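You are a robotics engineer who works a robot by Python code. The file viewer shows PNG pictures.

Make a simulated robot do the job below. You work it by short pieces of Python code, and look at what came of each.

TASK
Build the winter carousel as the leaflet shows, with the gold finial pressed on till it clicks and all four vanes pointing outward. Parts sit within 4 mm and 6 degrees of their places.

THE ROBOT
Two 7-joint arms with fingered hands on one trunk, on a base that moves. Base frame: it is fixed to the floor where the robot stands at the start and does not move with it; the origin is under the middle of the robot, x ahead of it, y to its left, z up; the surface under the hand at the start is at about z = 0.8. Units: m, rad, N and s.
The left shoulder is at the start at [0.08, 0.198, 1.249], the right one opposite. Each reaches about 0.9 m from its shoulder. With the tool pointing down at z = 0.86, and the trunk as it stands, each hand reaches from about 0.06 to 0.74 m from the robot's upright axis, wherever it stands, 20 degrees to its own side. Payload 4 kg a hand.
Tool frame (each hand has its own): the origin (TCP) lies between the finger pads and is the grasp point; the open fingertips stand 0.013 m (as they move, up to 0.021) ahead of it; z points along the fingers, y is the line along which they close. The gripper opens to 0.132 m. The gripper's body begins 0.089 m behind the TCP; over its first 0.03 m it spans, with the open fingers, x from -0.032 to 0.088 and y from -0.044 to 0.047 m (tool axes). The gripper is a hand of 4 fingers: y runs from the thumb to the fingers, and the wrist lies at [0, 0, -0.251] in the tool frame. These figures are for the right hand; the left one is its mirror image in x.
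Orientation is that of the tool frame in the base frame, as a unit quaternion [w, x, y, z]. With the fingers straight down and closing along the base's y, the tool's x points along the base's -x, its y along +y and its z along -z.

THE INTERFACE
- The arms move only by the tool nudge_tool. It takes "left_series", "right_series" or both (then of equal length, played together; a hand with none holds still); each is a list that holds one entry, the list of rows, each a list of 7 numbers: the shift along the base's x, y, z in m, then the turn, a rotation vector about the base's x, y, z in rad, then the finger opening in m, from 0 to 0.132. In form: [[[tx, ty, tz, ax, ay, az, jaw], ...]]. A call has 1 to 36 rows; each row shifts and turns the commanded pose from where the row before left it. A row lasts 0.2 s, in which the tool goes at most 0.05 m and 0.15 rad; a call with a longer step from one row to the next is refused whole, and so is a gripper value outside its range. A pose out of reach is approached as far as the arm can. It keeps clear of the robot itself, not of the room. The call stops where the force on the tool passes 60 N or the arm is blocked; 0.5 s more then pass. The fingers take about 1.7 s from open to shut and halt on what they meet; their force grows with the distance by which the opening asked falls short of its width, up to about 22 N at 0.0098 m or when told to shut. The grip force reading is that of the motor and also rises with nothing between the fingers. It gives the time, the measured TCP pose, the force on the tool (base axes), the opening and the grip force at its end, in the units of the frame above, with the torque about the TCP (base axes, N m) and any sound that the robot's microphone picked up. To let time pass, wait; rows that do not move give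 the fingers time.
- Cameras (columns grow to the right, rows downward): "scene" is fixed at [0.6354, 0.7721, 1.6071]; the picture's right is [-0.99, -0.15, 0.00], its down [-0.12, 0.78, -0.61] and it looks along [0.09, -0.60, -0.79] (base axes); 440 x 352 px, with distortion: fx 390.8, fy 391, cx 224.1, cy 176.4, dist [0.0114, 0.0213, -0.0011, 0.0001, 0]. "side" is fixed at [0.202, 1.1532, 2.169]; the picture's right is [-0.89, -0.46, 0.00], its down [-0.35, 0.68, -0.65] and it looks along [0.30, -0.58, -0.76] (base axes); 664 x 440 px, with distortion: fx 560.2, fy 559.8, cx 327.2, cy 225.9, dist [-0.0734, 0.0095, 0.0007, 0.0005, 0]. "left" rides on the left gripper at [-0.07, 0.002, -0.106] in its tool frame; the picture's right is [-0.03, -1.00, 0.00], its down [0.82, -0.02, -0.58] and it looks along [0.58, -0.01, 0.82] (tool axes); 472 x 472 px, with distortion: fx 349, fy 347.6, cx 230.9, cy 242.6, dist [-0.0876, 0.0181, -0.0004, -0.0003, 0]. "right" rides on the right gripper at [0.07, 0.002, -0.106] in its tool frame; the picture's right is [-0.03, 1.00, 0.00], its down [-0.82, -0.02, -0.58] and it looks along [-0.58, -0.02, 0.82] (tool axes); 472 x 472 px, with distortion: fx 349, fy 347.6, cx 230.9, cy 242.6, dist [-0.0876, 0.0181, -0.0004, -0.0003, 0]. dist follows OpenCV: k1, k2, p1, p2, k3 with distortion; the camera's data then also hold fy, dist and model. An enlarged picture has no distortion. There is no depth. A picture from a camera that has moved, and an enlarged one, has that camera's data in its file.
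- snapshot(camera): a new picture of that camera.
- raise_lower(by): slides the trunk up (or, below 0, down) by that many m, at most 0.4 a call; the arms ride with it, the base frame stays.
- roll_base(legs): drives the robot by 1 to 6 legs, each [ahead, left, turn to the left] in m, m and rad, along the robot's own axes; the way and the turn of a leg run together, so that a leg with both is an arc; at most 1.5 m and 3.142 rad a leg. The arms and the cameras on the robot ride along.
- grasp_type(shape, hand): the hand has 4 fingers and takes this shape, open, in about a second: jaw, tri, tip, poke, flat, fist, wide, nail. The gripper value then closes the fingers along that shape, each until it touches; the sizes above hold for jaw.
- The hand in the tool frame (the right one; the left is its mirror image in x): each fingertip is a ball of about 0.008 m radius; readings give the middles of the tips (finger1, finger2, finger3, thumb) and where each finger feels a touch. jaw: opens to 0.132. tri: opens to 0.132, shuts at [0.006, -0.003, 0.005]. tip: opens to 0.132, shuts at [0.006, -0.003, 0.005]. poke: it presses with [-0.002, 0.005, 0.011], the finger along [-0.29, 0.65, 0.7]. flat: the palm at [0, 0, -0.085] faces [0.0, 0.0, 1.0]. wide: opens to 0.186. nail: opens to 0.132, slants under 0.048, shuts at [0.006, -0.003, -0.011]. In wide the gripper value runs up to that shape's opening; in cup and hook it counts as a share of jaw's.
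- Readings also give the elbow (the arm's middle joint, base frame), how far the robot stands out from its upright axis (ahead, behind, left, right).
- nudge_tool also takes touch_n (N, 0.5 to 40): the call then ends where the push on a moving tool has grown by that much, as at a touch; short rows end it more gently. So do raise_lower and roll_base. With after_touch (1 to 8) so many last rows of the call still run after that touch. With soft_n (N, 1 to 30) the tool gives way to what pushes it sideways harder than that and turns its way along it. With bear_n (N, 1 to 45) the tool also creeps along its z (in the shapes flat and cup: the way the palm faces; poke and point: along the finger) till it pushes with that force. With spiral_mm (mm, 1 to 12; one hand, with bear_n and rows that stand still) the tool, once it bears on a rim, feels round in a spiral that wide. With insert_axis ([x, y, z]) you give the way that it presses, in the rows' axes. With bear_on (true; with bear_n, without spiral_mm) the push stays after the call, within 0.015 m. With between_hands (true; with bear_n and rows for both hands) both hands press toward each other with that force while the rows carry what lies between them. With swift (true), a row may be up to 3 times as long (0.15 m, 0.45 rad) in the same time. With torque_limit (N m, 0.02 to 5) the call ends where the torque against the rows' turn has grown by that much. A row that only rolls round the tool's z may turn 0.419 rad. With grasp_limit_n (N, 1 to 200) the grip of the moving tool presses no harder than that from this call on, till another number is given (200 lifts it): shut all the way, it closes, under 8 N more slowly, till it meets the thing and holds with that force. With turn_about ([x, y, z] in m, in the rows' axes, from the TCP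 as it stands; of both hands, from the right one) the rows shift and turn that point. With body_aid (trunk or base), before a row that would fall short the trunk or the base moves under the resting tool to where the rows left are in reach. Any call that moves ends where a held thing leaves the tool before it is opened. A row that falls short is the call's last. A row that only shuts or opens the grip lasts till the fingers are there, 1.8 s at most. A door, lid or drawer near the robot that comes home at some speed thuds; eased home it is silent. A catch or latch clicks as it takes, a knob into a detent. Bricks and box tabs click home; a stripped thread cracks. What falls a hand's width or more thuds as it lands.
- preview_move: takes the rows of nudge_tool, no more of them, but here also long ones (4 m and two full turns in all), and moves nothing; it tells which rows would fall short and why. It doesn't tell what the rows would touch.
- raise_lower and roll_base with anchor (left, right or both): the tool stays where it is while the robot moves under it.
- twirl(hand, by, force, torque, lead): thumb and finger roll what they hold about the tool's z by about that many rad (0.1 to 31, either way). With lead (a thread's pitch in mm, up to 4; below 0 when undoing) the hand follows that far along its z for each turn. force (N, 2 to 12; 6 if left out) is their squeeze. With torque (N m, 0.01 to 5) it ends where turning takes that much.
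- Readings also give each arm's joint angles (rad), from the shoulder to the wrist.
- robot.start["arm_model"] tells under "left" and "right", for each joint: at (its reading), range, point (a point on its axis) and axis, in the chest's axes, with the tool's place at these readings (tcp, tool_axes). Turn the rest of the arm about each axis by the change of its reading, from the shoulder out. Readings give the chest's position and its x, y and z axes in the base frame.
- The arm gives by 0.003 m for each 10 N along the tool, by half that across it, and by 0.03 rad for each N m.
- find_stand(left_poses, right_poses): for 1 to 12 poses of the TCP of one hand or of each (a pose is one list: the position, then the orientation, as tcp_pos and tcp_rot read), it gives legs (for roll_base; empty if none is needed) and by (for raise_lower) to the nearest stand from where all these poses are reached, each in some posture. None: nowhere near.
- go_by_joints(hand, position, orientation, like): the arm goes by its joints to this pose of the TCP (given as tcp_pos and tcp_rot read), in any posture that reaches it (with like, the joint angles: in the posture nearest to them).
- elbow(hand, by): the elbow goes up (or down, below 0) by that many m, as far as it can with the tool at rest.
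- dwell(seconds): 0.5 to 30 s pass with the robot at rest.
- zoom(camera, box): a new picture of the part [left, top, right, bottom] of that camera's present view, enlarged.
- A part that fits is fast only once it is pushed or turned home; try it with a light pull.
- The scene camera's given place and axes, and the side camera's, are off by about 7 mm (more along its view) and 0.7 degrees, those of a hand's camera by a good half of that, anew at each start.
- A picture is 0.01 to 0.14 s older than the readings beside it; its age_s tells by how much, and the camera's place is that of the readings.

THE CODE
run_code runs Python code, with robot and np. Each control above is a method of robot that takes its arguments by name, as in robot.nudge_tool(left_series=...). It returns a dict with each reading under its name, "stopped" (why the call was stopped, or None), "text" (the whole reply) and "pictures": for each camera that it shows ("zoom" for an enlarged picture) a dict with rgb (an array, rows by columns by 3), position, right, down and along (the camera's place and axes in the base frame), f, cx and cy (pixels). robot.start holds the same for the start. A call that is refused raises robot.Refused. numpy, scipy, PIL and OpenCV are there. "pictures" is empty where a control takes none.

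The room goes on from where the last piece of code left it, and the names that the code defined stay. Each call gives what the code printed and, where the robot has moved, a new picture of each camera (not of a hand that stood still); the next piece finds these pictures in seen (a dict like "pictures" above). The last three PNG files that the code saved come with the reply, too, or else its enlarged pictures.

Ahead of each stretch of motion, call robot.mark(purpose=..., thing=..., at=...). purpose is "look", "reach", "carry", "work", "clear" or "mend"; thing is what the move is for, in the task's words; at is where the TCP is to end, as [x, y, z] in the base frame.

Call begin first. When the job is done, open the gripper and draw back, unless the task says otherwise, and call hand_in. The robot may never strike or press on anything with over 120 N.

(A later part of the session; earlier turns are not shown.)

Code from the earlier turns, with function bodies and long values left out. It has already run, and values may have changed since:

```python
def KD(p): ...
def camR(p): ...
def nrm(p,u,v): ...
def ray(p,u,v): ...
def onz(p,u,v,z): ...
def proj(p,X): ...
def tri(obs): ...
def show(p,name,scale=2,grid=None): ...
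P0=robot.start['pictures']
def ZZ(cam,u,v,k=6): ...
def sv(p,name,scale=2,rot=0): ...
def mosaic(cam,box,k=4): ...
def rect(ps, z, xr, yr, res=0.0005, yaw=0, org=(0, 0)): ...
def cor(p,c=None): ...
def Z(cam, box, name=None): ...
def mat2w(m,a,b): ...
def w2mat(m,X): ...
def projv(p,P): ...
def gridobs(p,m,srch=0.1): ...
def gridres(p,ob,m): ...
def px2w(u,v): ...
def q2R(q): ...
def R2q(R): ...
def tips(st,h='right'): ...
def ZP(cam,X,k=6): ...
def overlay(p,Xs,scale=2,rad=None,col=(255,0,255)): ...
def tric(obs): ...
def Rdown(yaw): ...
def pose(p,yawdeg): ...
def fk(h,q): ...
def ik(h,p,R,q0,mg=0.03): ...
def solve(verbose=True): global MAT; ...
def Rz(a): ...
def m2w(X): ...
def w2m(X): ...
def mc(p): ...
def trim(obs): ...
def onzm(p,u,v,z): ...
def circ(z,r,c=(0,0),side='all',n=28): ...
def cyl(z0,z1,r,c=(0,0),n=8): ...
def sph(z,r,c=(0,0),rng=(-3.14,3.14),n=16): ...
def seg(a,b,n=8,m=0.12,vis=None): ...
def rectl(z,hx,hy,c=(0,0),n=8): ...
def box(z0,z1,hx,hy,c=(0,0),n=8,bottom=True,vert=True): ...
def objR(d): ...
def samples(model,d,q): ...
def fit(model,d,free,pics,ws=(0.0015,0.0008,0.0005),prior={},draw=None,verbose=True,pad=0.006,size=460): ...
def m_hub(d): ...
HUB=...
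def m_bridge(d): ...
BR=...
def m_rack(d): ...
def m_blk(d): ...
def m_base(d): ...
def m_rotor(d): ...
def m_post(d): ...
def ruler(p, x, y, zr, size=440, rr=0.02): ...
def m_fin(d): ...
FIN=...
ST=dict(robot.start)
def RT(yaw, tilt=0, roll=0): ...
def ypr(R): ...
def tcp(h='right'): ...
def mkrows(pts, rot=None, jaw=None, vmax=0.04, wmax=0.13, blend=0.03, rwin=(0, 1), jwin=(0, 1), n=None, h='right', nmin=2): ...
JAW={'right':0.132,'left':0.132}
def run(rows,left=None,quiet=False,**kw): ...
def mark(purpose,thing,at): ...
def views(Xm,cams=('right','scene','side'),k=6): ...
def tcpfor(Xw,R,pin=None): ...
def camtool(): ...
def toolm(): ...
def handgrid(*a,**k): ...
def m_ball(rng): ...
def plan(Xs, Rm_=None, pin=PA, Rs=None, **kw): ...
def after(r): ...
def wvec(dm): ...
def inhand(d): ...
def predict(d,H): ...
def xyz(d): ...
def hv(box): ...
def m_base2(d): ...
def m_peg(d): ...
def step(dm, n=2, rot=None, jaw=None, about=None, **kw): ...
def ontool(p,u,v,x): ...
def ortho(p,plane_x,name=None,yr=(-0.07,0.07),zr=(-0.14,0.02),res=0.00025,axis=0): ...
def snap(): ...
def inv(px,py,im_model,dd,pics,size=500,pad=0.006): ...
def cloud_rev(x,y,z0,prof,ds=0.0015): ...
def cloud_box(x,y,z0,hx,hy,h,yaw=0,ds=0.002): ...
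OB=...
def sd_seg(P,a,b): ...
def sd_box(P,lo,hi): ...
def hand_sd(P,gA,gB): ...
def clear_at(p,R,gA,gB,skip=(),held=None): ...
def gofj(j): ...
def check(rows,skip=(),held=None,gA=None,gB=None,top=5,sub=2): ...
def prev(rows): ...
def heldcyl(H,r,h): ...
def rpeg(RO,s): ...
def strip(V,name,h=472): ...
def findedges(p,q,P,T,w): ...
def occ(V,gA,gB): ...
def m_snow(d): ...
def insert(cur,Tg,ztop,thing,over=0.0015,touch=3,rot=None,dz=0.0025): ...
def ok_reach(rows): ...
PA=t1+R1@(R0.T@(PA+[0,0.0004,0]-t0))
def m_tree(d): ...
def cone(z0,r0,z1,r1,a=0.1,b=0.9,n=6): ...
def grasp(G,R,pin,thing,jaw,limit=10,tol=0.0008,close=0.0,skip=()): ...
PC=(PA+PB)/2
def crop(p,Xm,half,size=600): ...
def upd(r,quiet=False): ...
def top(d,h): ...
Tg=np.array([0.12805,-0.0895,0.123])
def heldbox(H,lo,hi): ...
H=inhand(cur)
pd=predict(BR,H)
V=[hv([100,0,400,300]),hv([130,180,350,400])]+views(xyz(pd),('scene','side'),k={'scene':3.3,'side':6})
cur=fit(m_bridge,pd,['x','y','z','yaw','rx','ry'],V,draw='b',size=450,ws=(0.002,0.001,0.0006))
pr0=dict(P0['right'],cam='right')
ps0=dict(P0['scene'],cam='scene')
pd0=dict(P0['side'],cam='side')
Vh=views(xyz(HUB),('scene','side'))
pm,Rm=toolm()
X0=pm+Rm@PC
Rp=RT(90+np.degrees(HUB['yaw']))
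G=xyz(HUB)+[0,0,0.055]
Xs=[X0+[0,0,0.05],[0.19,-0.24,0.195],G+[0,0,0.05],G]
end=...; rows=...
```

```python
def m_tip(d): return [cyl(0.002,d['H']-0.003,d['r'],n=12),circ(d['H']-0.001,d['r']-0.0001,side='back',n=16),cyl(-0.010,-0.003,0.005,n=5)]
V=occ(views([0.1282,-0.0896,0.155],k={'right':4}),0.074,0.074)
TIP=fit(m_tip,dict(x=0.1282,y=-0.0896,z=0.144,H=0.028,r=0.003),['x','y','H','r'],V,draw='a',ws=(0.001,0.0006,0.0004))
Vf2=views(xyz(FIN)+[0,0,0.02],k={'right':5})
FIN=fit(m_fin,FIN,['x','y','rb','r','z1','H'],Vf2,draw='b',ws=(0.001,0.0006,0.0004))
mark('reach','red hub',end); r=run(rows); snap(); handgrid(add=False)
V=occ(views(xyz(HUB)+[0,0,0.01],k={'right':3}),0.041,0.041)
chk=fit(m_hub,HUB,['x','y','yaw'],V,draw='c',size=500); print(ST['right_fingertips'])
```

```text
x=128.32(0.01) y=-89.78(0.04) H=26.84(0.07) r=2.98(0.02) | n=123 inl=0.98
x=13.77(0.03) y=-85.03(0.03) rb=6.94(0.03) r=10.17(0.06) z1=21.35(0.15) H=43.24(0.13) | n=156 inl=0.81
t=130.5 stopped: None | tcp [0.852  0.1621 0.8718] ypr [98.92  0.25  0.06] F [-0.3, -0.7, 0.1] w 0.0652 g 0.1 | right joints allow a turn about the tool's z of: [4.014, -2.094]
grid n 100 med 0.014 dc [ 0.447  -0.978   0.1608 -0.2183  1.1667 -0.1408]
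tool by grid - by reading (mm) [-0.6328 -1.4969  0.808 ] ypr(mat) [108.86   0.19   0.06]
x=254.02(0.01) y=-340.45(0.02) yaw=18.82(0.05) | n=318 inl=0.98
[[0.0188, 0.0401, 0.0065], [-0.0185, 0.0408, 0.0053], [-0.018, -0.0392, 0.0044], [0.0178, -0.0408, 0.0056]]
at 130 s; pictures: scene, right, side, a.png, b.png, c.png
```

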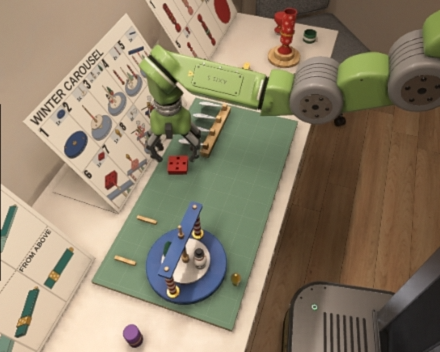

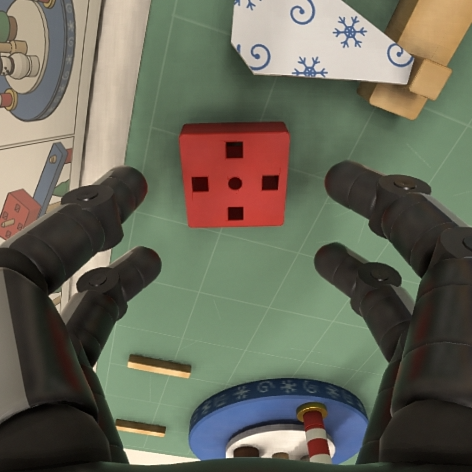

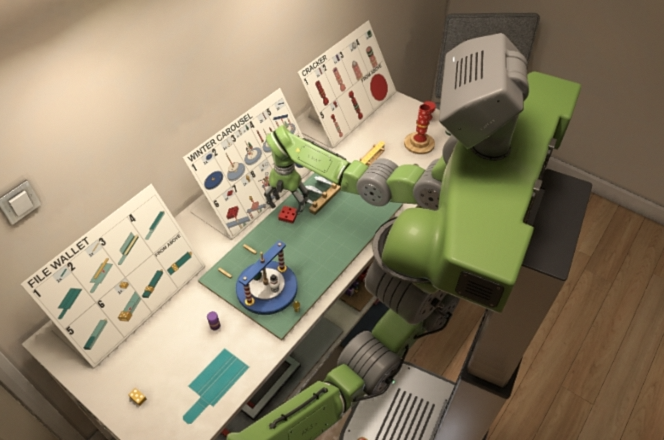

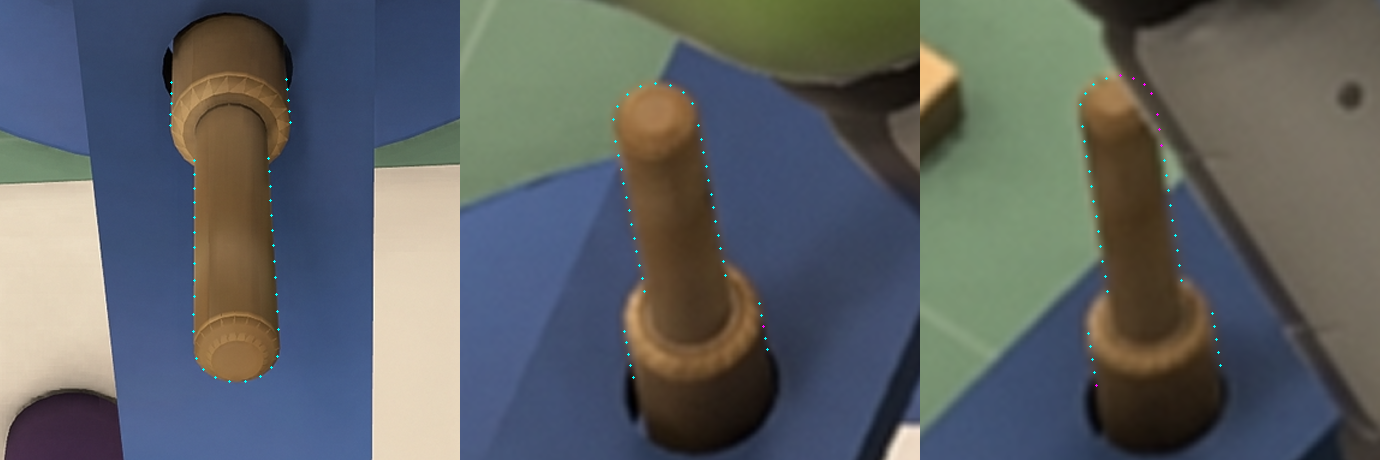

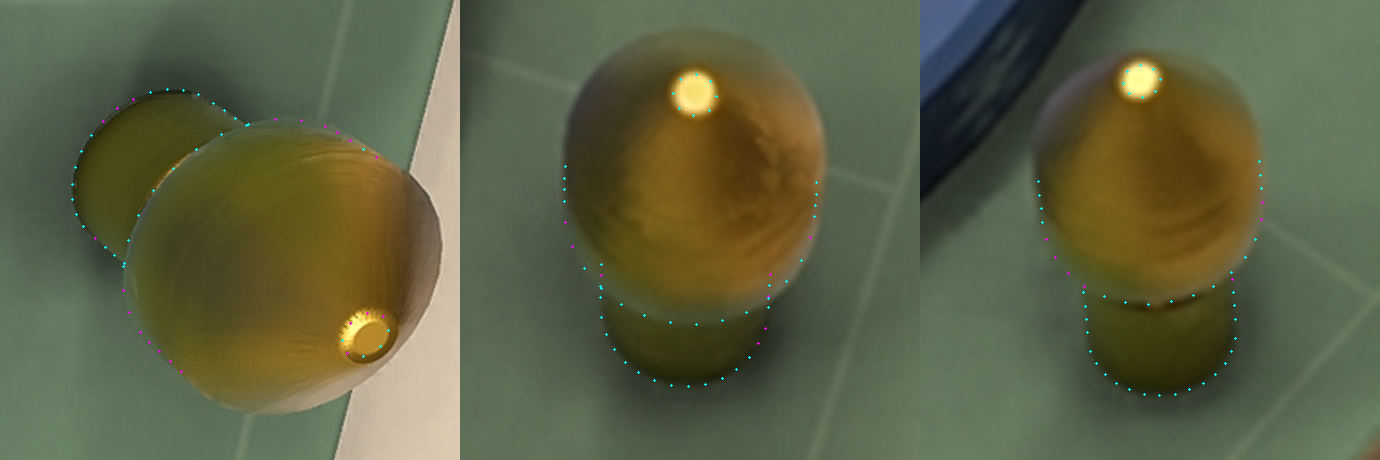

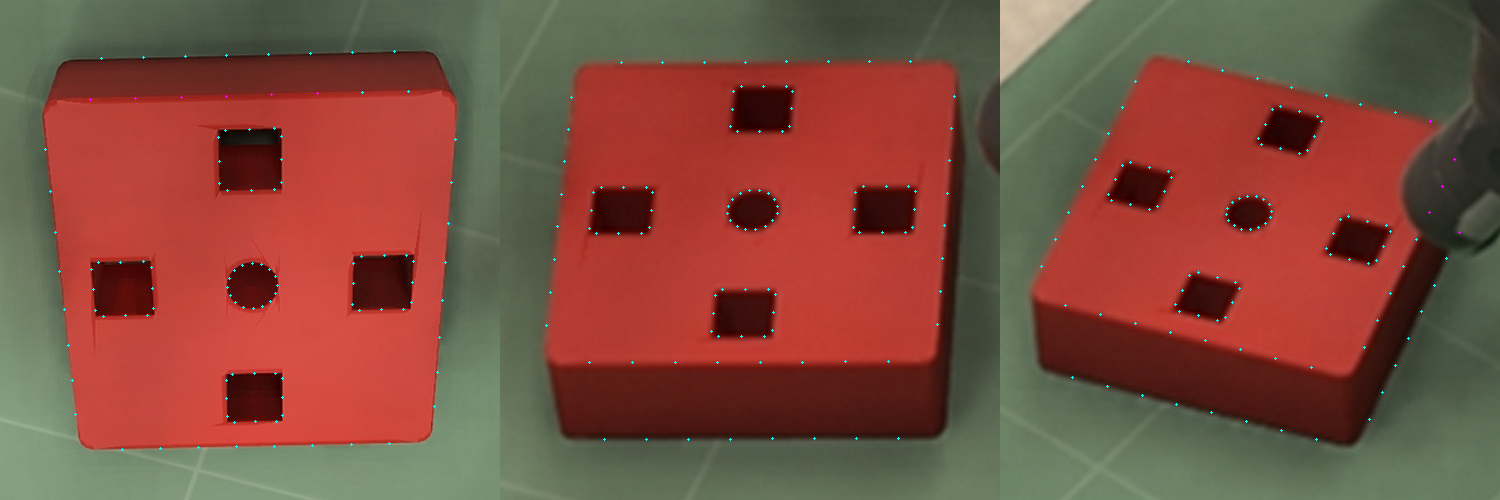

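```python
HUB=dict(chk,rx=0,ry=0); G=xyz(HUB)+[0,0,0.0118]
r=grasp(G,Rp,PC+[0,0.0006,0],'red hub',0.062,limit=10,tol=0.0015)
V=occ(views(xyz(HUB)+[0,0,0.01],k={'right':2.3}),0.033,0.033)
chk=fit(m_hub,HUB,['x','y','z','yaw','rx','ry'],V,draw='c',size=500,ws=(0.002,0.001,0.0005))
H=inhand(chk); print(H[0]*1000)
Tg=np.array([TIP['x'],TIP['y'],0.143]); YH=np.radians(0.6)
Rt=Rz(YH)@H[1].T; print(ypr(Rt)); X0=xyz(chk); Rm=toolm()[1]
Xs=[X0+[0,0,0.10],[0.19,-0.22,0.20],Tg+[0,0,0.050],Tg+[0,0,0.034]]
rows,end=plan(Xs,Rt,pin=H[0],Rs=[Rm,Rt,Rt,Rt],blend=[0.05,0.07,0.014],vmax=0.035,rwin=(0.1,0.8))
check(rows,skip=('hub',),held=heldbox(H,(-.025,-.025,0),(.025,.025,.016)),gA=0.033,gB=0.033,top=6,sub=4); ok_reach(rows)
```

```text
rows 4 clearance: [('hub-B', np.float64(4.6), 4), ('hub-A', np.float64(4.6), 4), ('vane0-A', np.float64(12.4), 4), ('rack-A', np.float64(15.7), 4)]
t=131.6 stopped: None | tcp [0.8538 0.1625 0.8292] ypr [98.92 -0.17 -0.15] F [0.0, -0.2, 0.3] w 0.0612 g 0.2 | right joints allow a turn about the tool's z of: [3.84, -2.269]
grid n 64 med 0.009 dc [ 1.7312 -0.686  -0.5274 -0.1285 -0.7084 -2.1973]
tool by grid - by reading (mm) [-1.2284 -1.824   0.1561] ypr(mat) [108.83  -0.29  -0.23]
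pinch - target (tool axes) [ 0.062  -0.5132  0.0122]
t=132.9 stopped: None | tcp [0.8538 0.1624 0.8292] ypr [98.92 -0.1  -0.24] F [0.2, -0.8, 0.4] w 0.0455 g 10.3 | right joints allow a turn about the tool's z of: [3.84, -2.269]
[[0.0177, 0.0308, 0.0049], [-0.018, 0.0314, 0.0047], [-0.0184, -0.0296, 0.0052], [0.0183, -0.0293, 0.0048]] [[0.0179, 0.0262, 0.0049], [-0.018, 0.0252, 0.0047], [-0.0178, -0.0248, 0.0049], [0.0175, -0.0234, 0.0044]]
grid n 52 med 0.012 dc [ 1.6448 -0.6382 -0.5617 -0.1097 -0.6444 -2.1826]
tool by grid - by reading (mm) [-1.2669 -1.8138  0.1955] ypr(mat) [108.83  -0.3   -0.28]
x=254.53(0.03) y=-340.25(0.03) z=0.62(0.03) yaw=18.32(0.06) rx=0.31(0.10) ry=0.01(0.12) | n=310 inl=0.96
[-0.2614  0.0615 16.537 ]
[91.11 -0.6  -0.19]
rows 16 clearance: [('rotor-held', np.float64(5.0), 16), ('vane0-A', np.float64(13.5), 1), ('rack-A', np.float64(18.3), 1), ('vane0-held', np.float64(24.6), 3), ('leaflet-A', np.float64(26.9), 1), ('rotor-B', np.float64(29.9), 16)]
every row is in reach
at 133 s; pictures: scene, right, side, c.png
```

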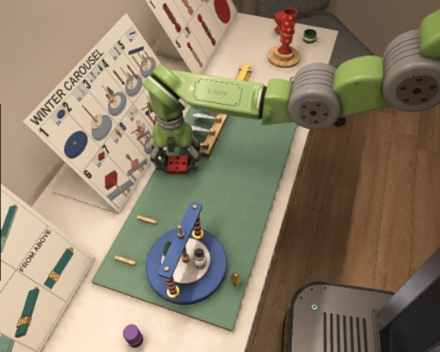

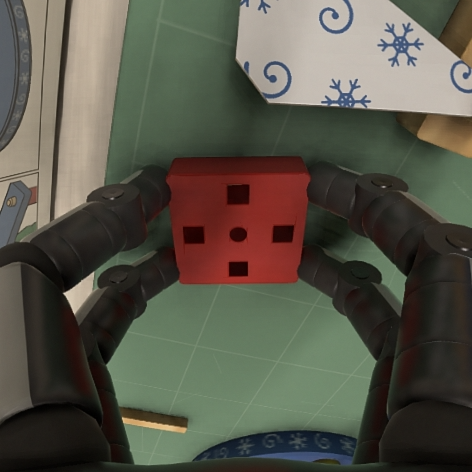

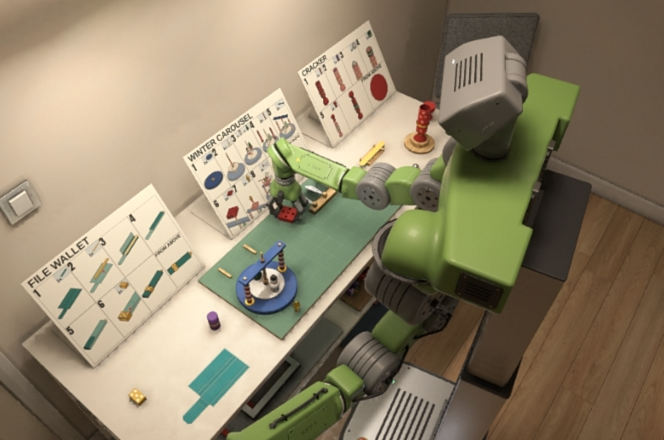

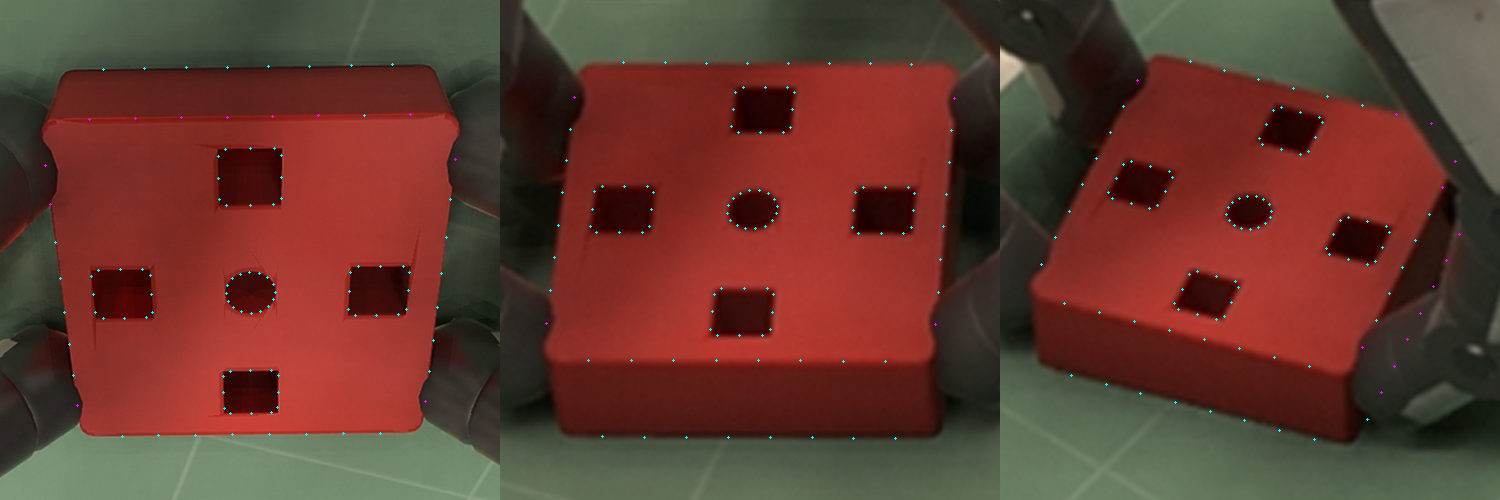

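```python
mark('carry','red hub',end)
r=run(rows); print(ST['right_touch']); snap(); handgrid(add=False)
pd=predict(HUB,H); print(xyz(pd)*1000)
V=occ(views(xyz(pd)+[0,0,0.01],k={'right':2.3}),0.033,0.033)
cur=fit(m_hub,pd,['x','y','z','yaw','rx','ry'],V,draw='c',size=500,ws=(0.002,0.001,0.0005))
print('offset',(xyz(cur)-Tg)*1000)
```

```text
t=136.5 stopped: None | tcp [0.7718 0.4298 1.005 ] ypr [81.65 -0.48 -0.04] F [-0.4, -0.2, -0.9] w 0.0454 g 10.0 | right joints allow a turn about the tool's z of: [3.665, -2.793]
[[0.0181, 0.0256, 0.0045], [-0.018, 0.0253, 0.0049], [-0.0176, -0.0247, 0.0048], [0.0174, -0.0241, 0.0046]]
grid n 32 med 0.011 dc [ 0.6887 -0.2501 -0.5252 -0.1026 -0.1028 -0.4405]
tool by grid - by reading (mm) [-1.0852 -0.1783  0.8299] ypr(mat) [91.49 -0.52 -0.1 ]
[128.3402 -89.1628 177.0539]
x=128.47(0.03) y=-89.25(0.03) z=177.07(0.03) yaw=1.00(0.06) rx=-0.08(0.11) ry=-0.01(0.12) | n=257 inl=0.95
offset [ 0.1527  0.5258 34.065 ]
at 137 s; pictures: scene, right, side, c.png
```

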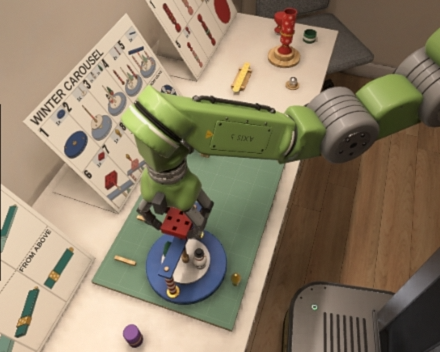

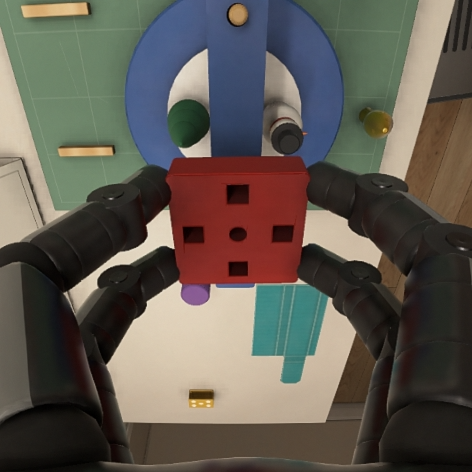

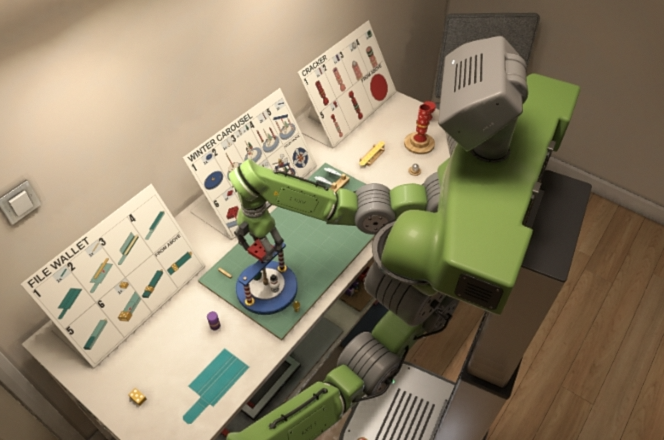

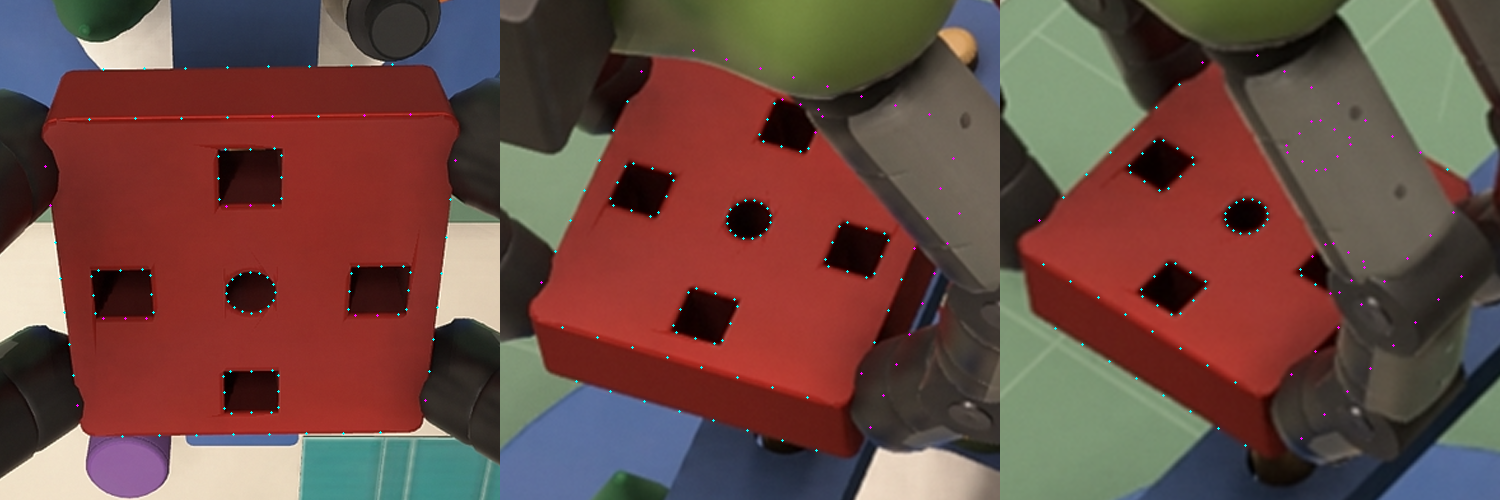

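```python
H=inhand(cur)
r=insert(cur,Tg+[0.0001,0.0001,0],0.171,'red hub',over=0.002,touch=2.5); print(ST['right_touch']); snap(); handgrid(add=False)
pd=predict(HUB,H); print(xyz(pd)*1000)
V=occ(views(xyz(pd)+[0,0,0.01],k={'right':2.3}),0.033,0.033)
cur=fit(m_hub,pd,['x','y','z','yaw','rx','ry'],V,draw='c',size=500,ws=(0.002,0.001,0.0005))
print('offset',(xyz(cur)-Tg)*1000)
```

```text
t=139.8 stopped: None | tcp [0.7705 0.4292 0.9703] ypr [81.65 -0.48 -0.04] F [0.7, 0.5, 0.3] w 0.0454 g 10.5 | right joints allow a turn about the tool's z of: [3.665, -2.967]
[[0.0175, 0.025, 0.0052], [-0.0184, 0.025, 0.0051], [-0.018, -0.0252, 0.0048], [0.0182, -0.0249, 0.0054]]
grid n 26 med 0.018 dc [ 0.5279 -2.2389 -0.8233  1.892   1.573  -1.9284]
tool by grid - by reading (mm) [-0.2882  0.2099  0.3755] ypr(mat) [91.49 -0.48 -0.16]
[128.1096 -89.6646 141.9107]
x=128.09(0.03) y=-89.65(0.03) z=141.93(0.03) yaw=0.99(0.06) rx=-0.01(0.10) ry=-0.09(0.12) | n=247 inl=0.92
offset [-0.2287  0.1268 -1.0742]
at 140 s; pictures: scene, right, side, c.png
```

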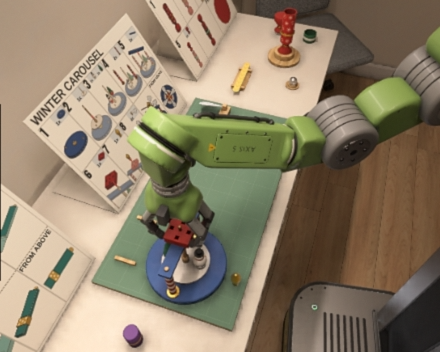

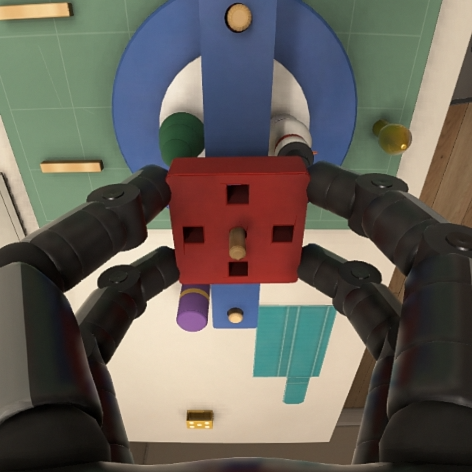

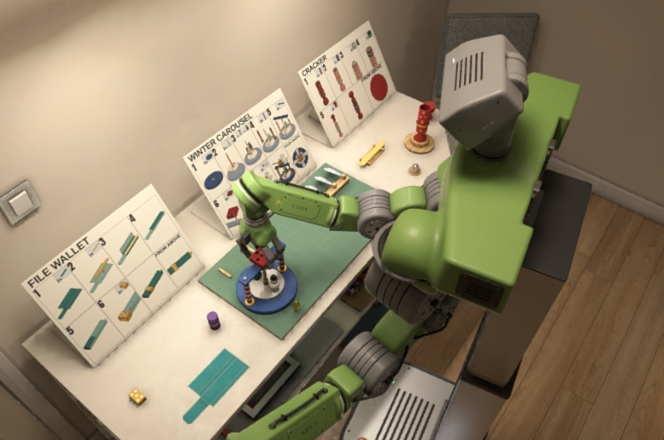

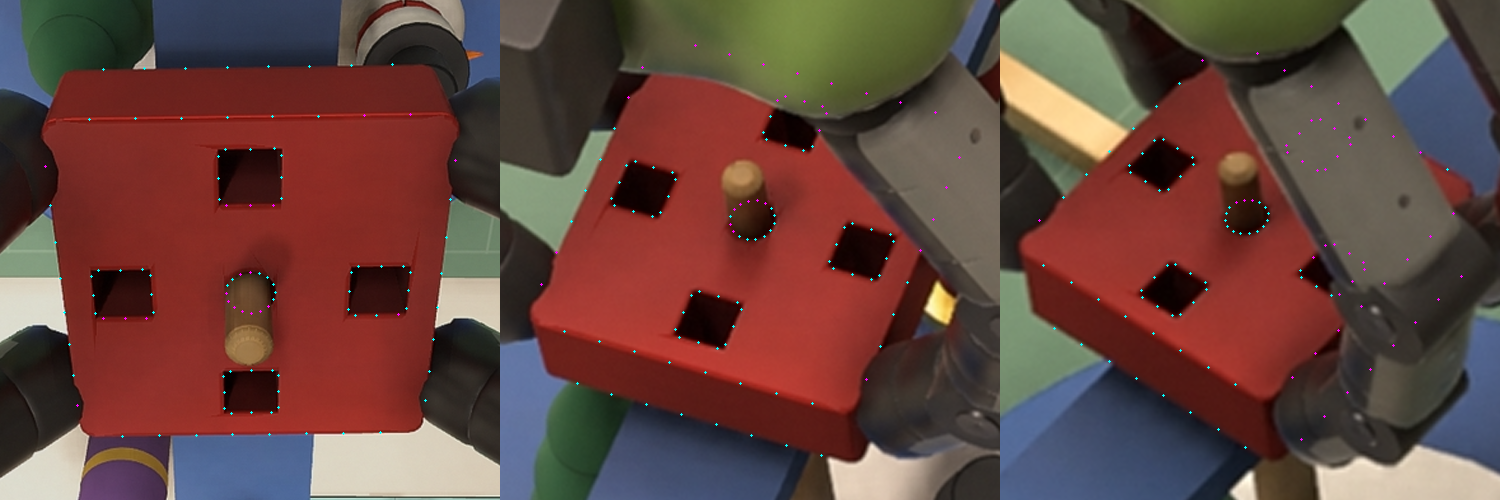

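```python
r=run(step([0,0,-0.0045],3),touch_n=2.5); snap(); handgrid(add=False)
pd=predict(HUB,H); print(xyz(pd)*1000)
V=occ(views(xyz(pd)+[0,0,0.01],k={'right':2.3}),0.033,0.033)
cur=fit(m_hub,pd,['x','y','z','yaw','rx','ry'],V,draw='c',size=500,ws=(0.002,0.001,0.0005))
print('offset',(xyz(cur)-Tg)*1000)
```

```text
t=140.9 stopped: stopped in row 3 (right hand): the force on the tool changed by as much as was asked; the commanded pose now lies on the row's line, as far along as the tool got | tcp [0.7724 0.4312 0.9694] ypr [81.65 -0.48 -0.04] F [-0.9, 0.3, 1.1] w 0.0454 g 10.0 | right joints allow a turn about the tool's z of: [3.665, -2.793] / stopped in row 3 (right hand): the force on the tool changed by as much as was asked; the commanded pose now lies on the row's line, as far along as the tool got
grid n 26 med 0.018 dc [ 0.5623 -2.1935 -0.7545  1.8447  1.5674 -1.8377]
tool by grid - by reading (mm) [-1.6812 -2.1713  1.2452] ypr(mat) [91.49 -0.48 -0.12]
[128.2378 -89.7512 141.8803]
x=128.20(0.03) y=-89.70(0.03) z=141.91(0.03) yaw=1.04(0.06) rx=0.05(0.10) ry=-0.04(0.12) | n=243 inl=0.93
offset [-0.1263  0.0763 -1.0861]
at 141 s; pictures: scene, side, c.png
```

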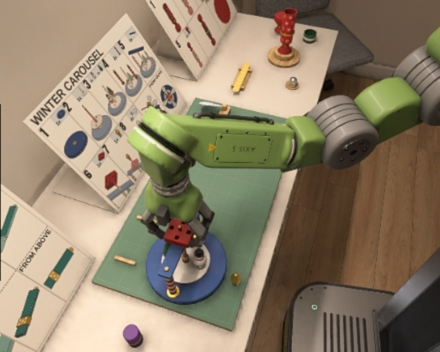

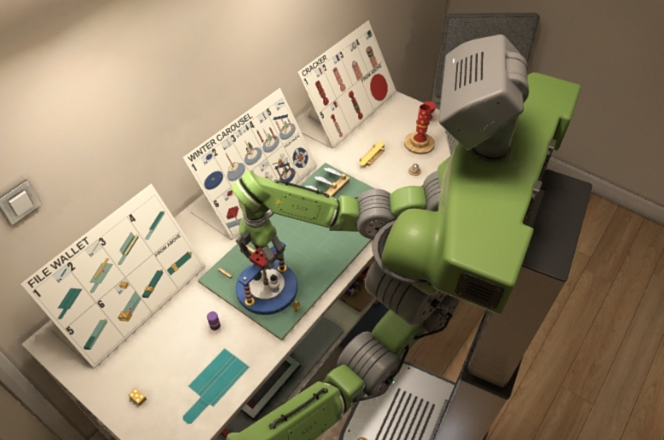

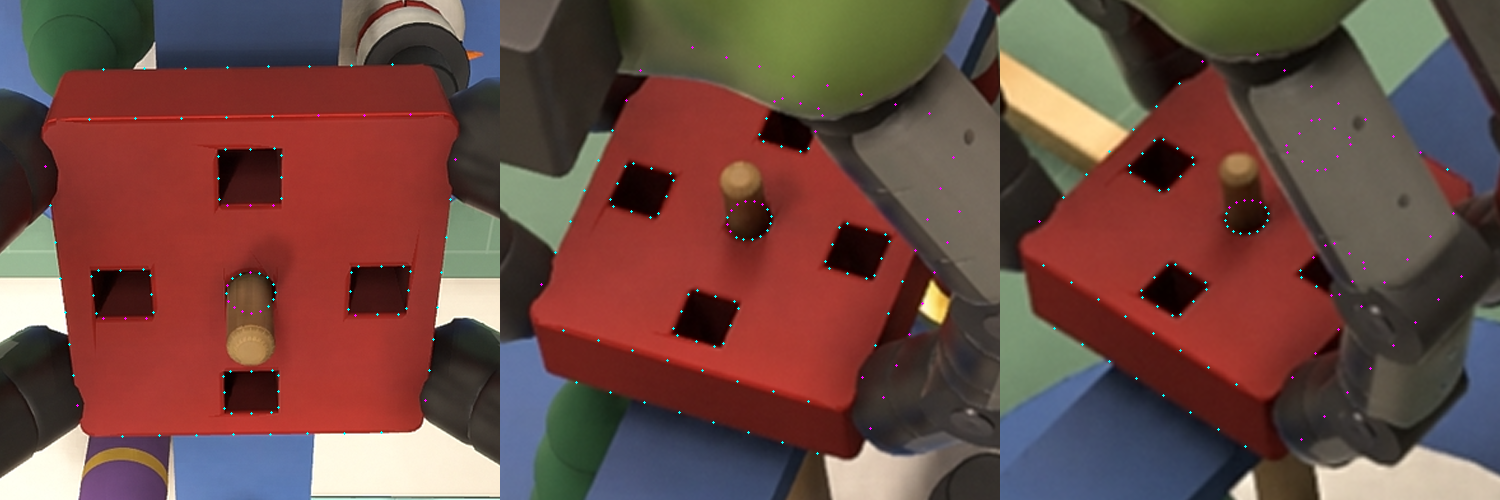

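```python
HB=dict(cur); OB['hub']=cloud_box(HB['x'],HB['y'],0.142,.025,.025,.016,HB['yaw'])
OB['rotor']=cloud_rev(0.1283,-0.0897,0.022,[(52,0),(52,6),(8,6),(8,24),(5,24),(5,120),(3,120),(3,149),(0,149)],0.002)
pm,Rm=toolm(); X0=pm+Rm@PA; Rp=RT(135); G=xyz(FIN)+[0,0,0.026]
Xs=[X0+[0,0,0.045],G+[0.005,0,0.165],G+[0,0,0.034]]
rows,end=plan(Xs,Rp,pin=PA,Rs=[Rm,Rp,Rp],blend=[0.015,0.07],jaw=(0.064,0.036),jwin=(0.35,0.9),rwin=(0.15,0.7),vmax=0.035)
JAW['right']=0.064; check(rows,top=6,sub=3); JAW['right']=0.0
pg=G-Rp@PA; c=clear_at(pg,Rp,0.024,0.024); print([(k,round(v*1000,1)) for k,v in sorted(c.items(),key=lambda kv:kv[1])[:6]])
ok_reach(rows)
```

```text
rows 17 clearance: [('hub-B', np.float64(5.6), 1), ('hub-A', np.float64(5.7), 1), ('rotor-A', np.float64(17.0), 6), ('fin-A', np.float64(19.4), 17), ('bridge-B', np.float64(26.1), 1), ('bridge-A', np.float64(26.5), 1)]
[(('fin', 'A'), np.float64(4.9)), (('base', 'A'), np.float64(6.7)), (('fin', 'B'), np.float64(24.7)), (('hub', 'body'), np.float64(27.1)), (('base', 'B'), np.float64(36.9)), (('rotor', 'A'), np.float64(37.0))]
every row is in reach
at 141 s; pictures: scene, side
```

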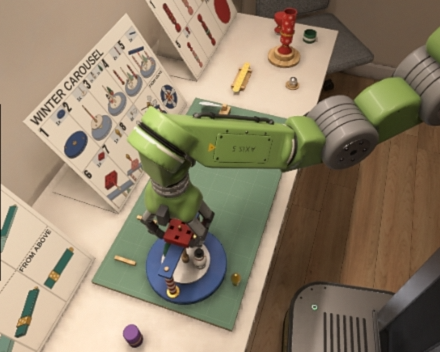

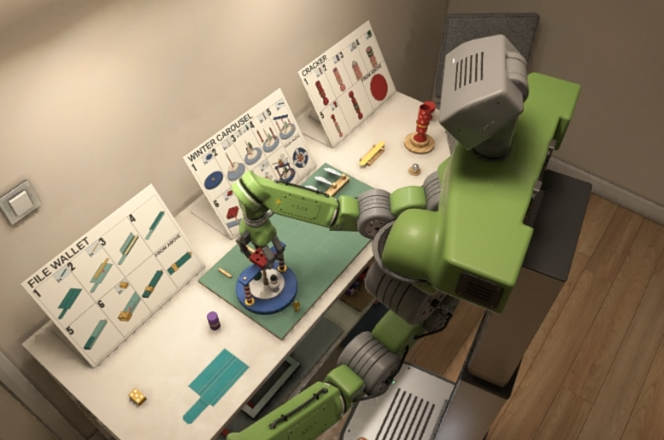

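```python
mark('clear','red hub',tcp()[0]); r=run([[0,0,0,0,0,0,0.064]])
mark('reach','gold finial',end); r=run(rows); snap(); handgrid(add=False)
V=occ(views(xyz(FIN)+[0,0,0.02],k={'right':4}),0.025,0.025)
def m_fin(d): return [circ(0,d['rb'],side='front'),cyl(0.001,0.008,d['rb'],n=4),cyl(d['z1']+0.001,d['z2']-0.001,d['r'],n=5),circ(d['z1'],d['r'],side='front'),cone(d['z2'],d['r'],d['H']-0.0006,0.0022,0.2,0.85),circ(d['H'],0.0014,n=10)]
FIN=fit(m_fin,dict(FIN,z2=0.030,rx=0,ry=0),['x','y','rb','r','z1','z2','H'],V+Vf2[:1],draw='a',ws=(0.001,0.0006,0.0004))
V2=views(xyz(HB)+[0,0,0.01],('scene','side'))
HB=fit(m_hub,HB,['x','y','z','yaw','rx','ry'],V2,draw='b',size=500,prior={'z':0.0002})
TIP=fit(m_tip,dict(TIP),['x','y'],V2,ws=(0.0008,0.0005))
```

```text
t=142.5 stopped: None | tcp [0.7721 0.4312 0.9694] ypr [81.65 -0.48 -0.04] F [-0.7, -0.3, -0.3] w 0.0627 g 0.1 | right joints allow a turn about the tool's z of: [3.665, -2.793]
t=146.2 stopped: None | tcp [0.6481 0.4692 0.8777] ypr [124.97   0.1    0.05] F [-0.3, -0.1, 0.0] w 0.037 g 0.1 | right joints allow a turn about the tool's z of: [3.84, -2.443]
few grid points 5
x=13.70(0.03) y=-85.02(0.03) rb=6.95(0.02) r=10.39(0.04) z1=21.73(0.12) z2=31.57(20.05) H=43.75(0.10) | n=180 inl=0.77
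x=128.30(0.08) y=-89.66(0.08) z=141.94(0.14) yaw=1.05(0.09) rx=-0.17(0.14) ry=-0.11(0.17) | n=214 inl=1.00
x=128.29(0.06) y=-89.72(0.07) | n=51 inl=0.75
at 146 s; pictures: scene, right, side, a.png, b.png
```

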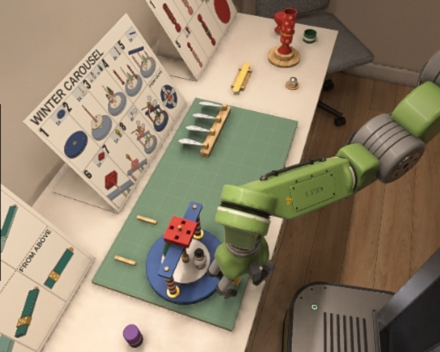

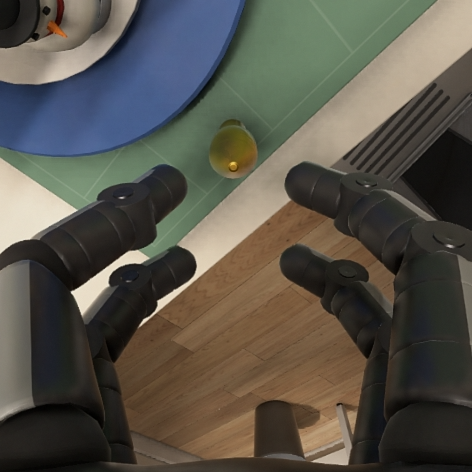

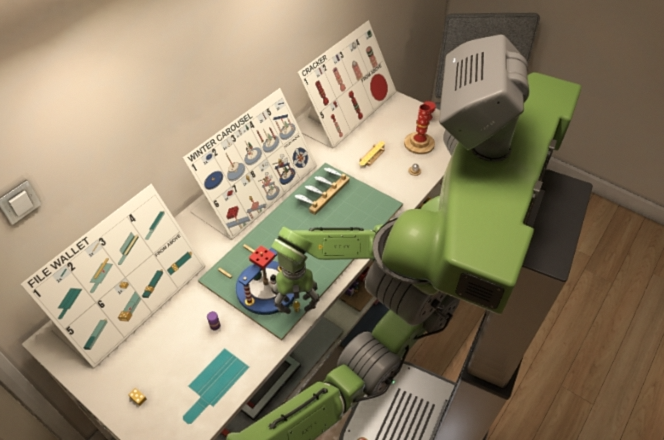

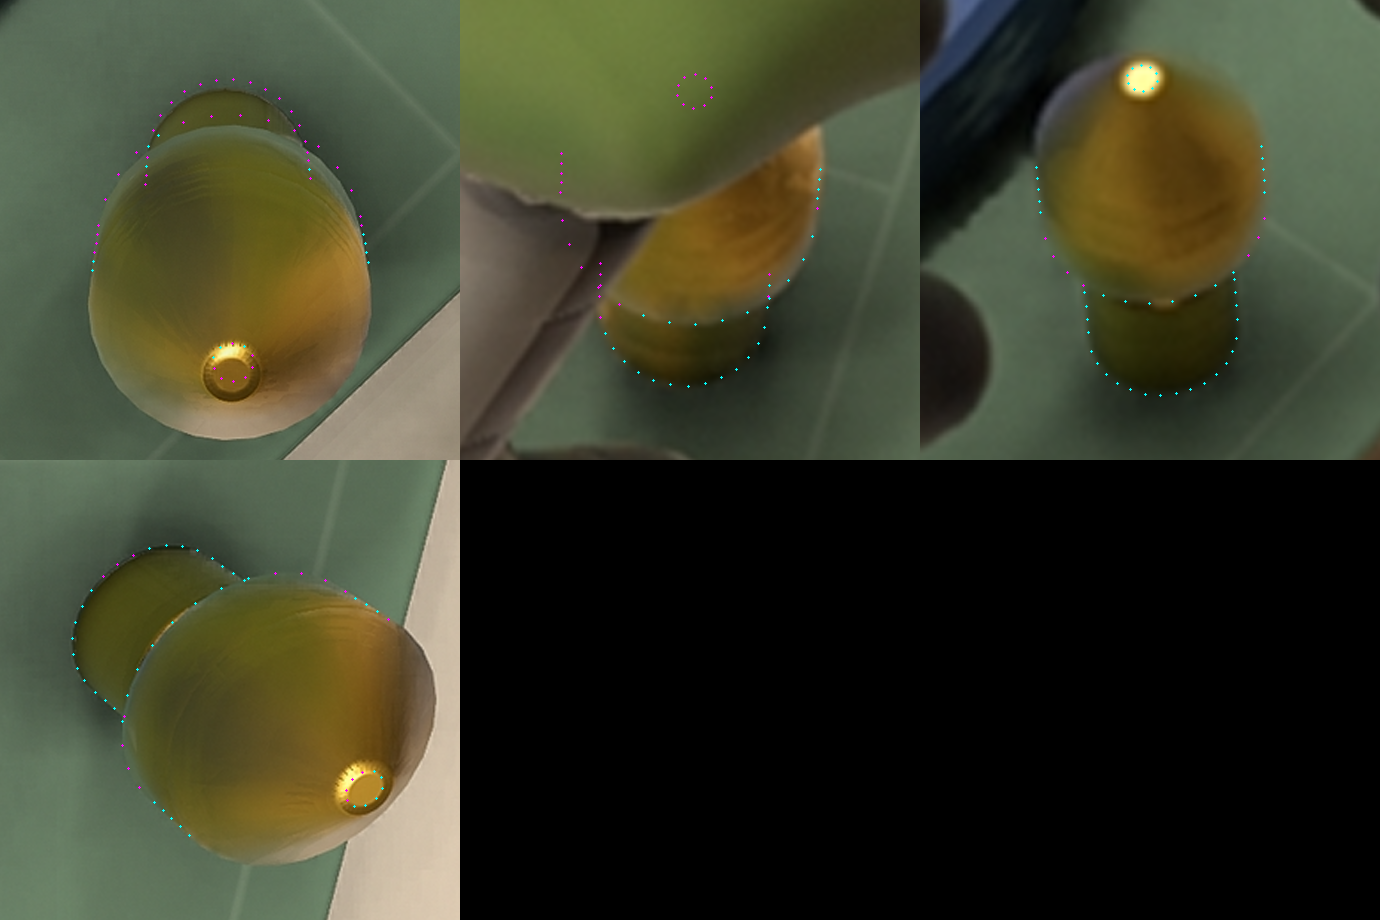

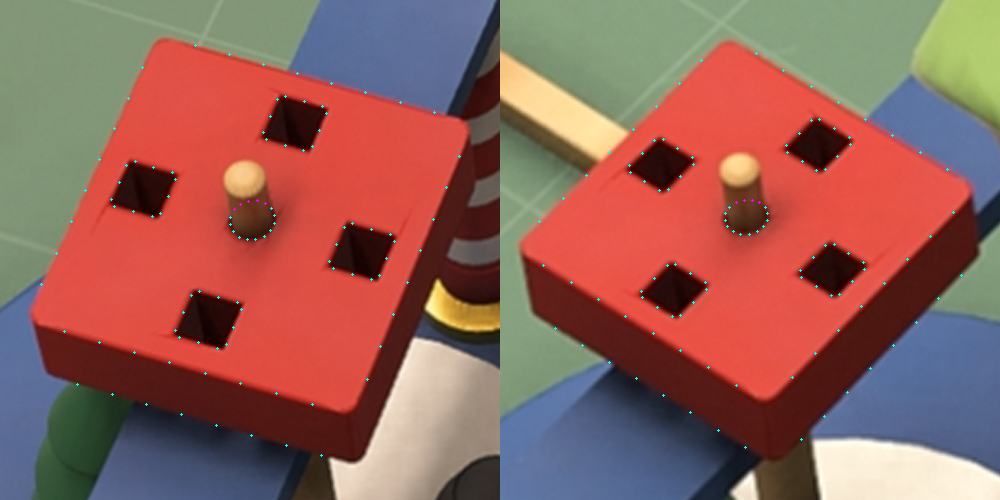

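```python
def m_fin(d): return [circ(0,d['rb'],side='front'),circ(d['z1'],d['r1'],side='front'),circ(d['z2'],d['r'],side='back'),cyl(0.001,0.008,d['rb'],n=4),circ(d['H'],0.0013,n=10)]
def m_fin_h(d): return [circ(0,d['rb'],side='front'),circ(d['z1'],d['r1'],side='front'),circ(d['z2'],d['r'],side='back'),circ(d['H'],0.0013,n=10)]
f0=dict(FIN,r1=0.0100,z2=0.031,r=0.0104)
fh=fit(m_fin_h,f0,['x','y'],V[:1],ws=(0.0015,0.001,0.0005))
fh=fit(m_fin_h,fh,['x','y','z1','r1','z2','r','H'],V[:1],ws=(0.001,0.0005),draw='a',size=600,prior={'z1':0.0005,'z2':0.002,'H':0.0003})
fv=fit(m_fin_h,dict(fh,x=FIN['x'],y=FIN['y']),['x','y','z1','r1','z2','r','H'],Vf2,ws=(0.001,0.0005),draw='b',size=500)
```

```text
x=13.18(0.04) y=-84.26(0.04) | n=54 inl=0.48
x=13.19(0.03) y=-84.32(0.03) z1=21.76(0.26) r1=10.48(0.06) z2=31.91(0.24) r=10.47(0.08) H=43.92(0.14) | n=59 inl=0.93
x=13.71(0.02) y=-85.03(0.02) z1=20.35(0.23) r1=9.74(0.09) z2=31.93(0.14) r=10.48(0.06) H=43.98(0.08) | n=158 inl=0.85
at 146 s; pictures: a.png, b.png
```

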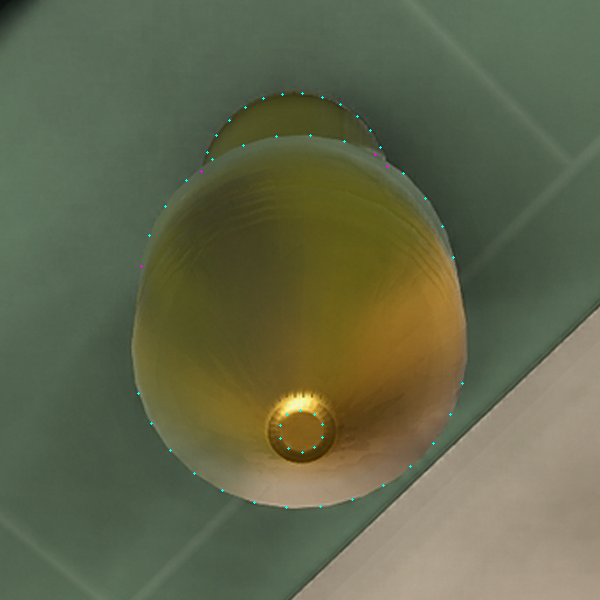

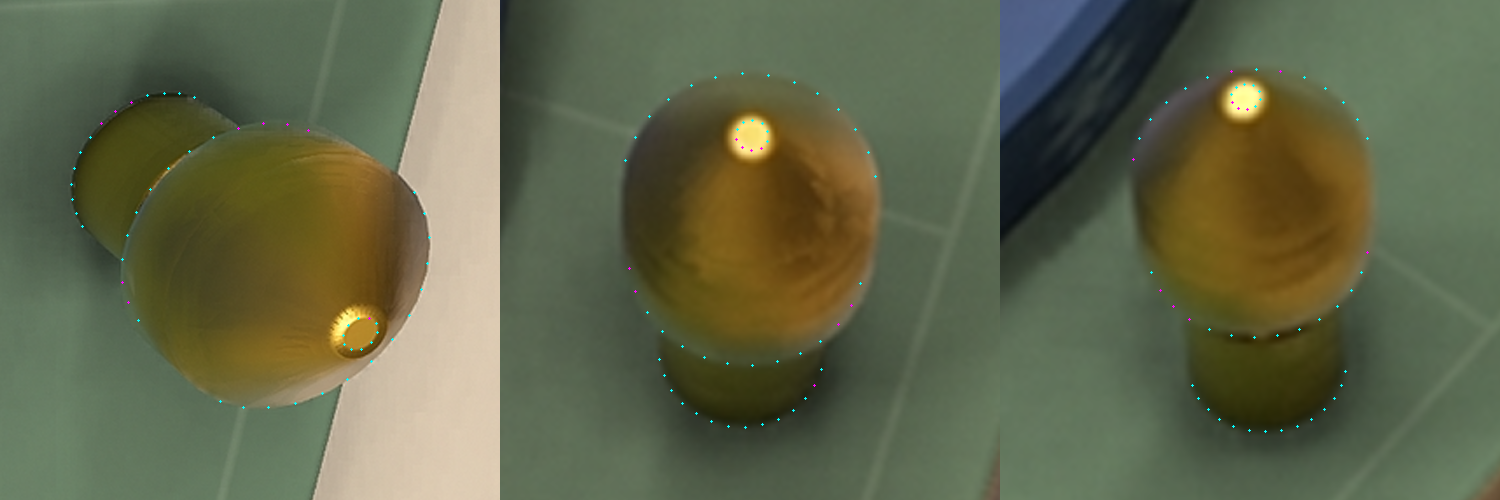

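```python
FIN=dict(FIN,z1=0.022,z2=0.032,r=0.0105,r1=0.0105,H=0.044,x=0.01371,y=-0.08503)
PAg=PA+[0,0.001,0]
G=np.array([fh['x'],fh['y'],0.028])
rows,end=plan([G],Rp,pin=PAg,jaw=0.032,jwin=(0.2,1),vmax=0.015)
check(rows,top=4); mark('reach','gold finial',end)
run(rows); snap(); handgrid(add=False)
V=occ(views(xyz(FIN)+[0,0,0.02],k={'right':3.5}),0.022,0.022)
fh=fit(m_fin_h,FIN,['x','y','z'],V[:1],ws=(0.002,0.001,0.0005),draw='a',size=600,prior={'z':0.001})
pm,Rm=toolm(); e=pm+Rm@PAg-xyz(fh); print('pinch - finial foot (tool axes)',(e@Rm)*1000,ST['right_fingertips'])
```

```text
rows 3 clearance: [('fin-A', np.float64(3.2), 3), ('base-A', np.float64(8.8), 3), ('fin-B', np.float64(24.5), 3), ('hub-body', np.float64(26.5), 2)]
t=147.3 stopped: None | tcp [0.6482 0.4682 0.8456] ypr [124.82   0.3    0.16] F [-0.5, -0.4, -0.4] w 0.0304 g 0.0 | right joints allow a turn about the tool's z of: [3.84, -2.443]
few grid points 6
x=14.77(0.06) y=-83.53(0.06) z=-0.15(0.15) | n=55 inl=0.96
pinch - finial foot (tool axes) [  0.474    2.3993 -27.825 ] [[0.0185, 0.0214, 0.0055], [-0.0185, 0.0221, 0.0052], [-0.0178, -0.0219, 0.0048], [0.0181, -0.0228, 0.0051]]
at 147 s; pictures: scene, right, side, a.png
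```

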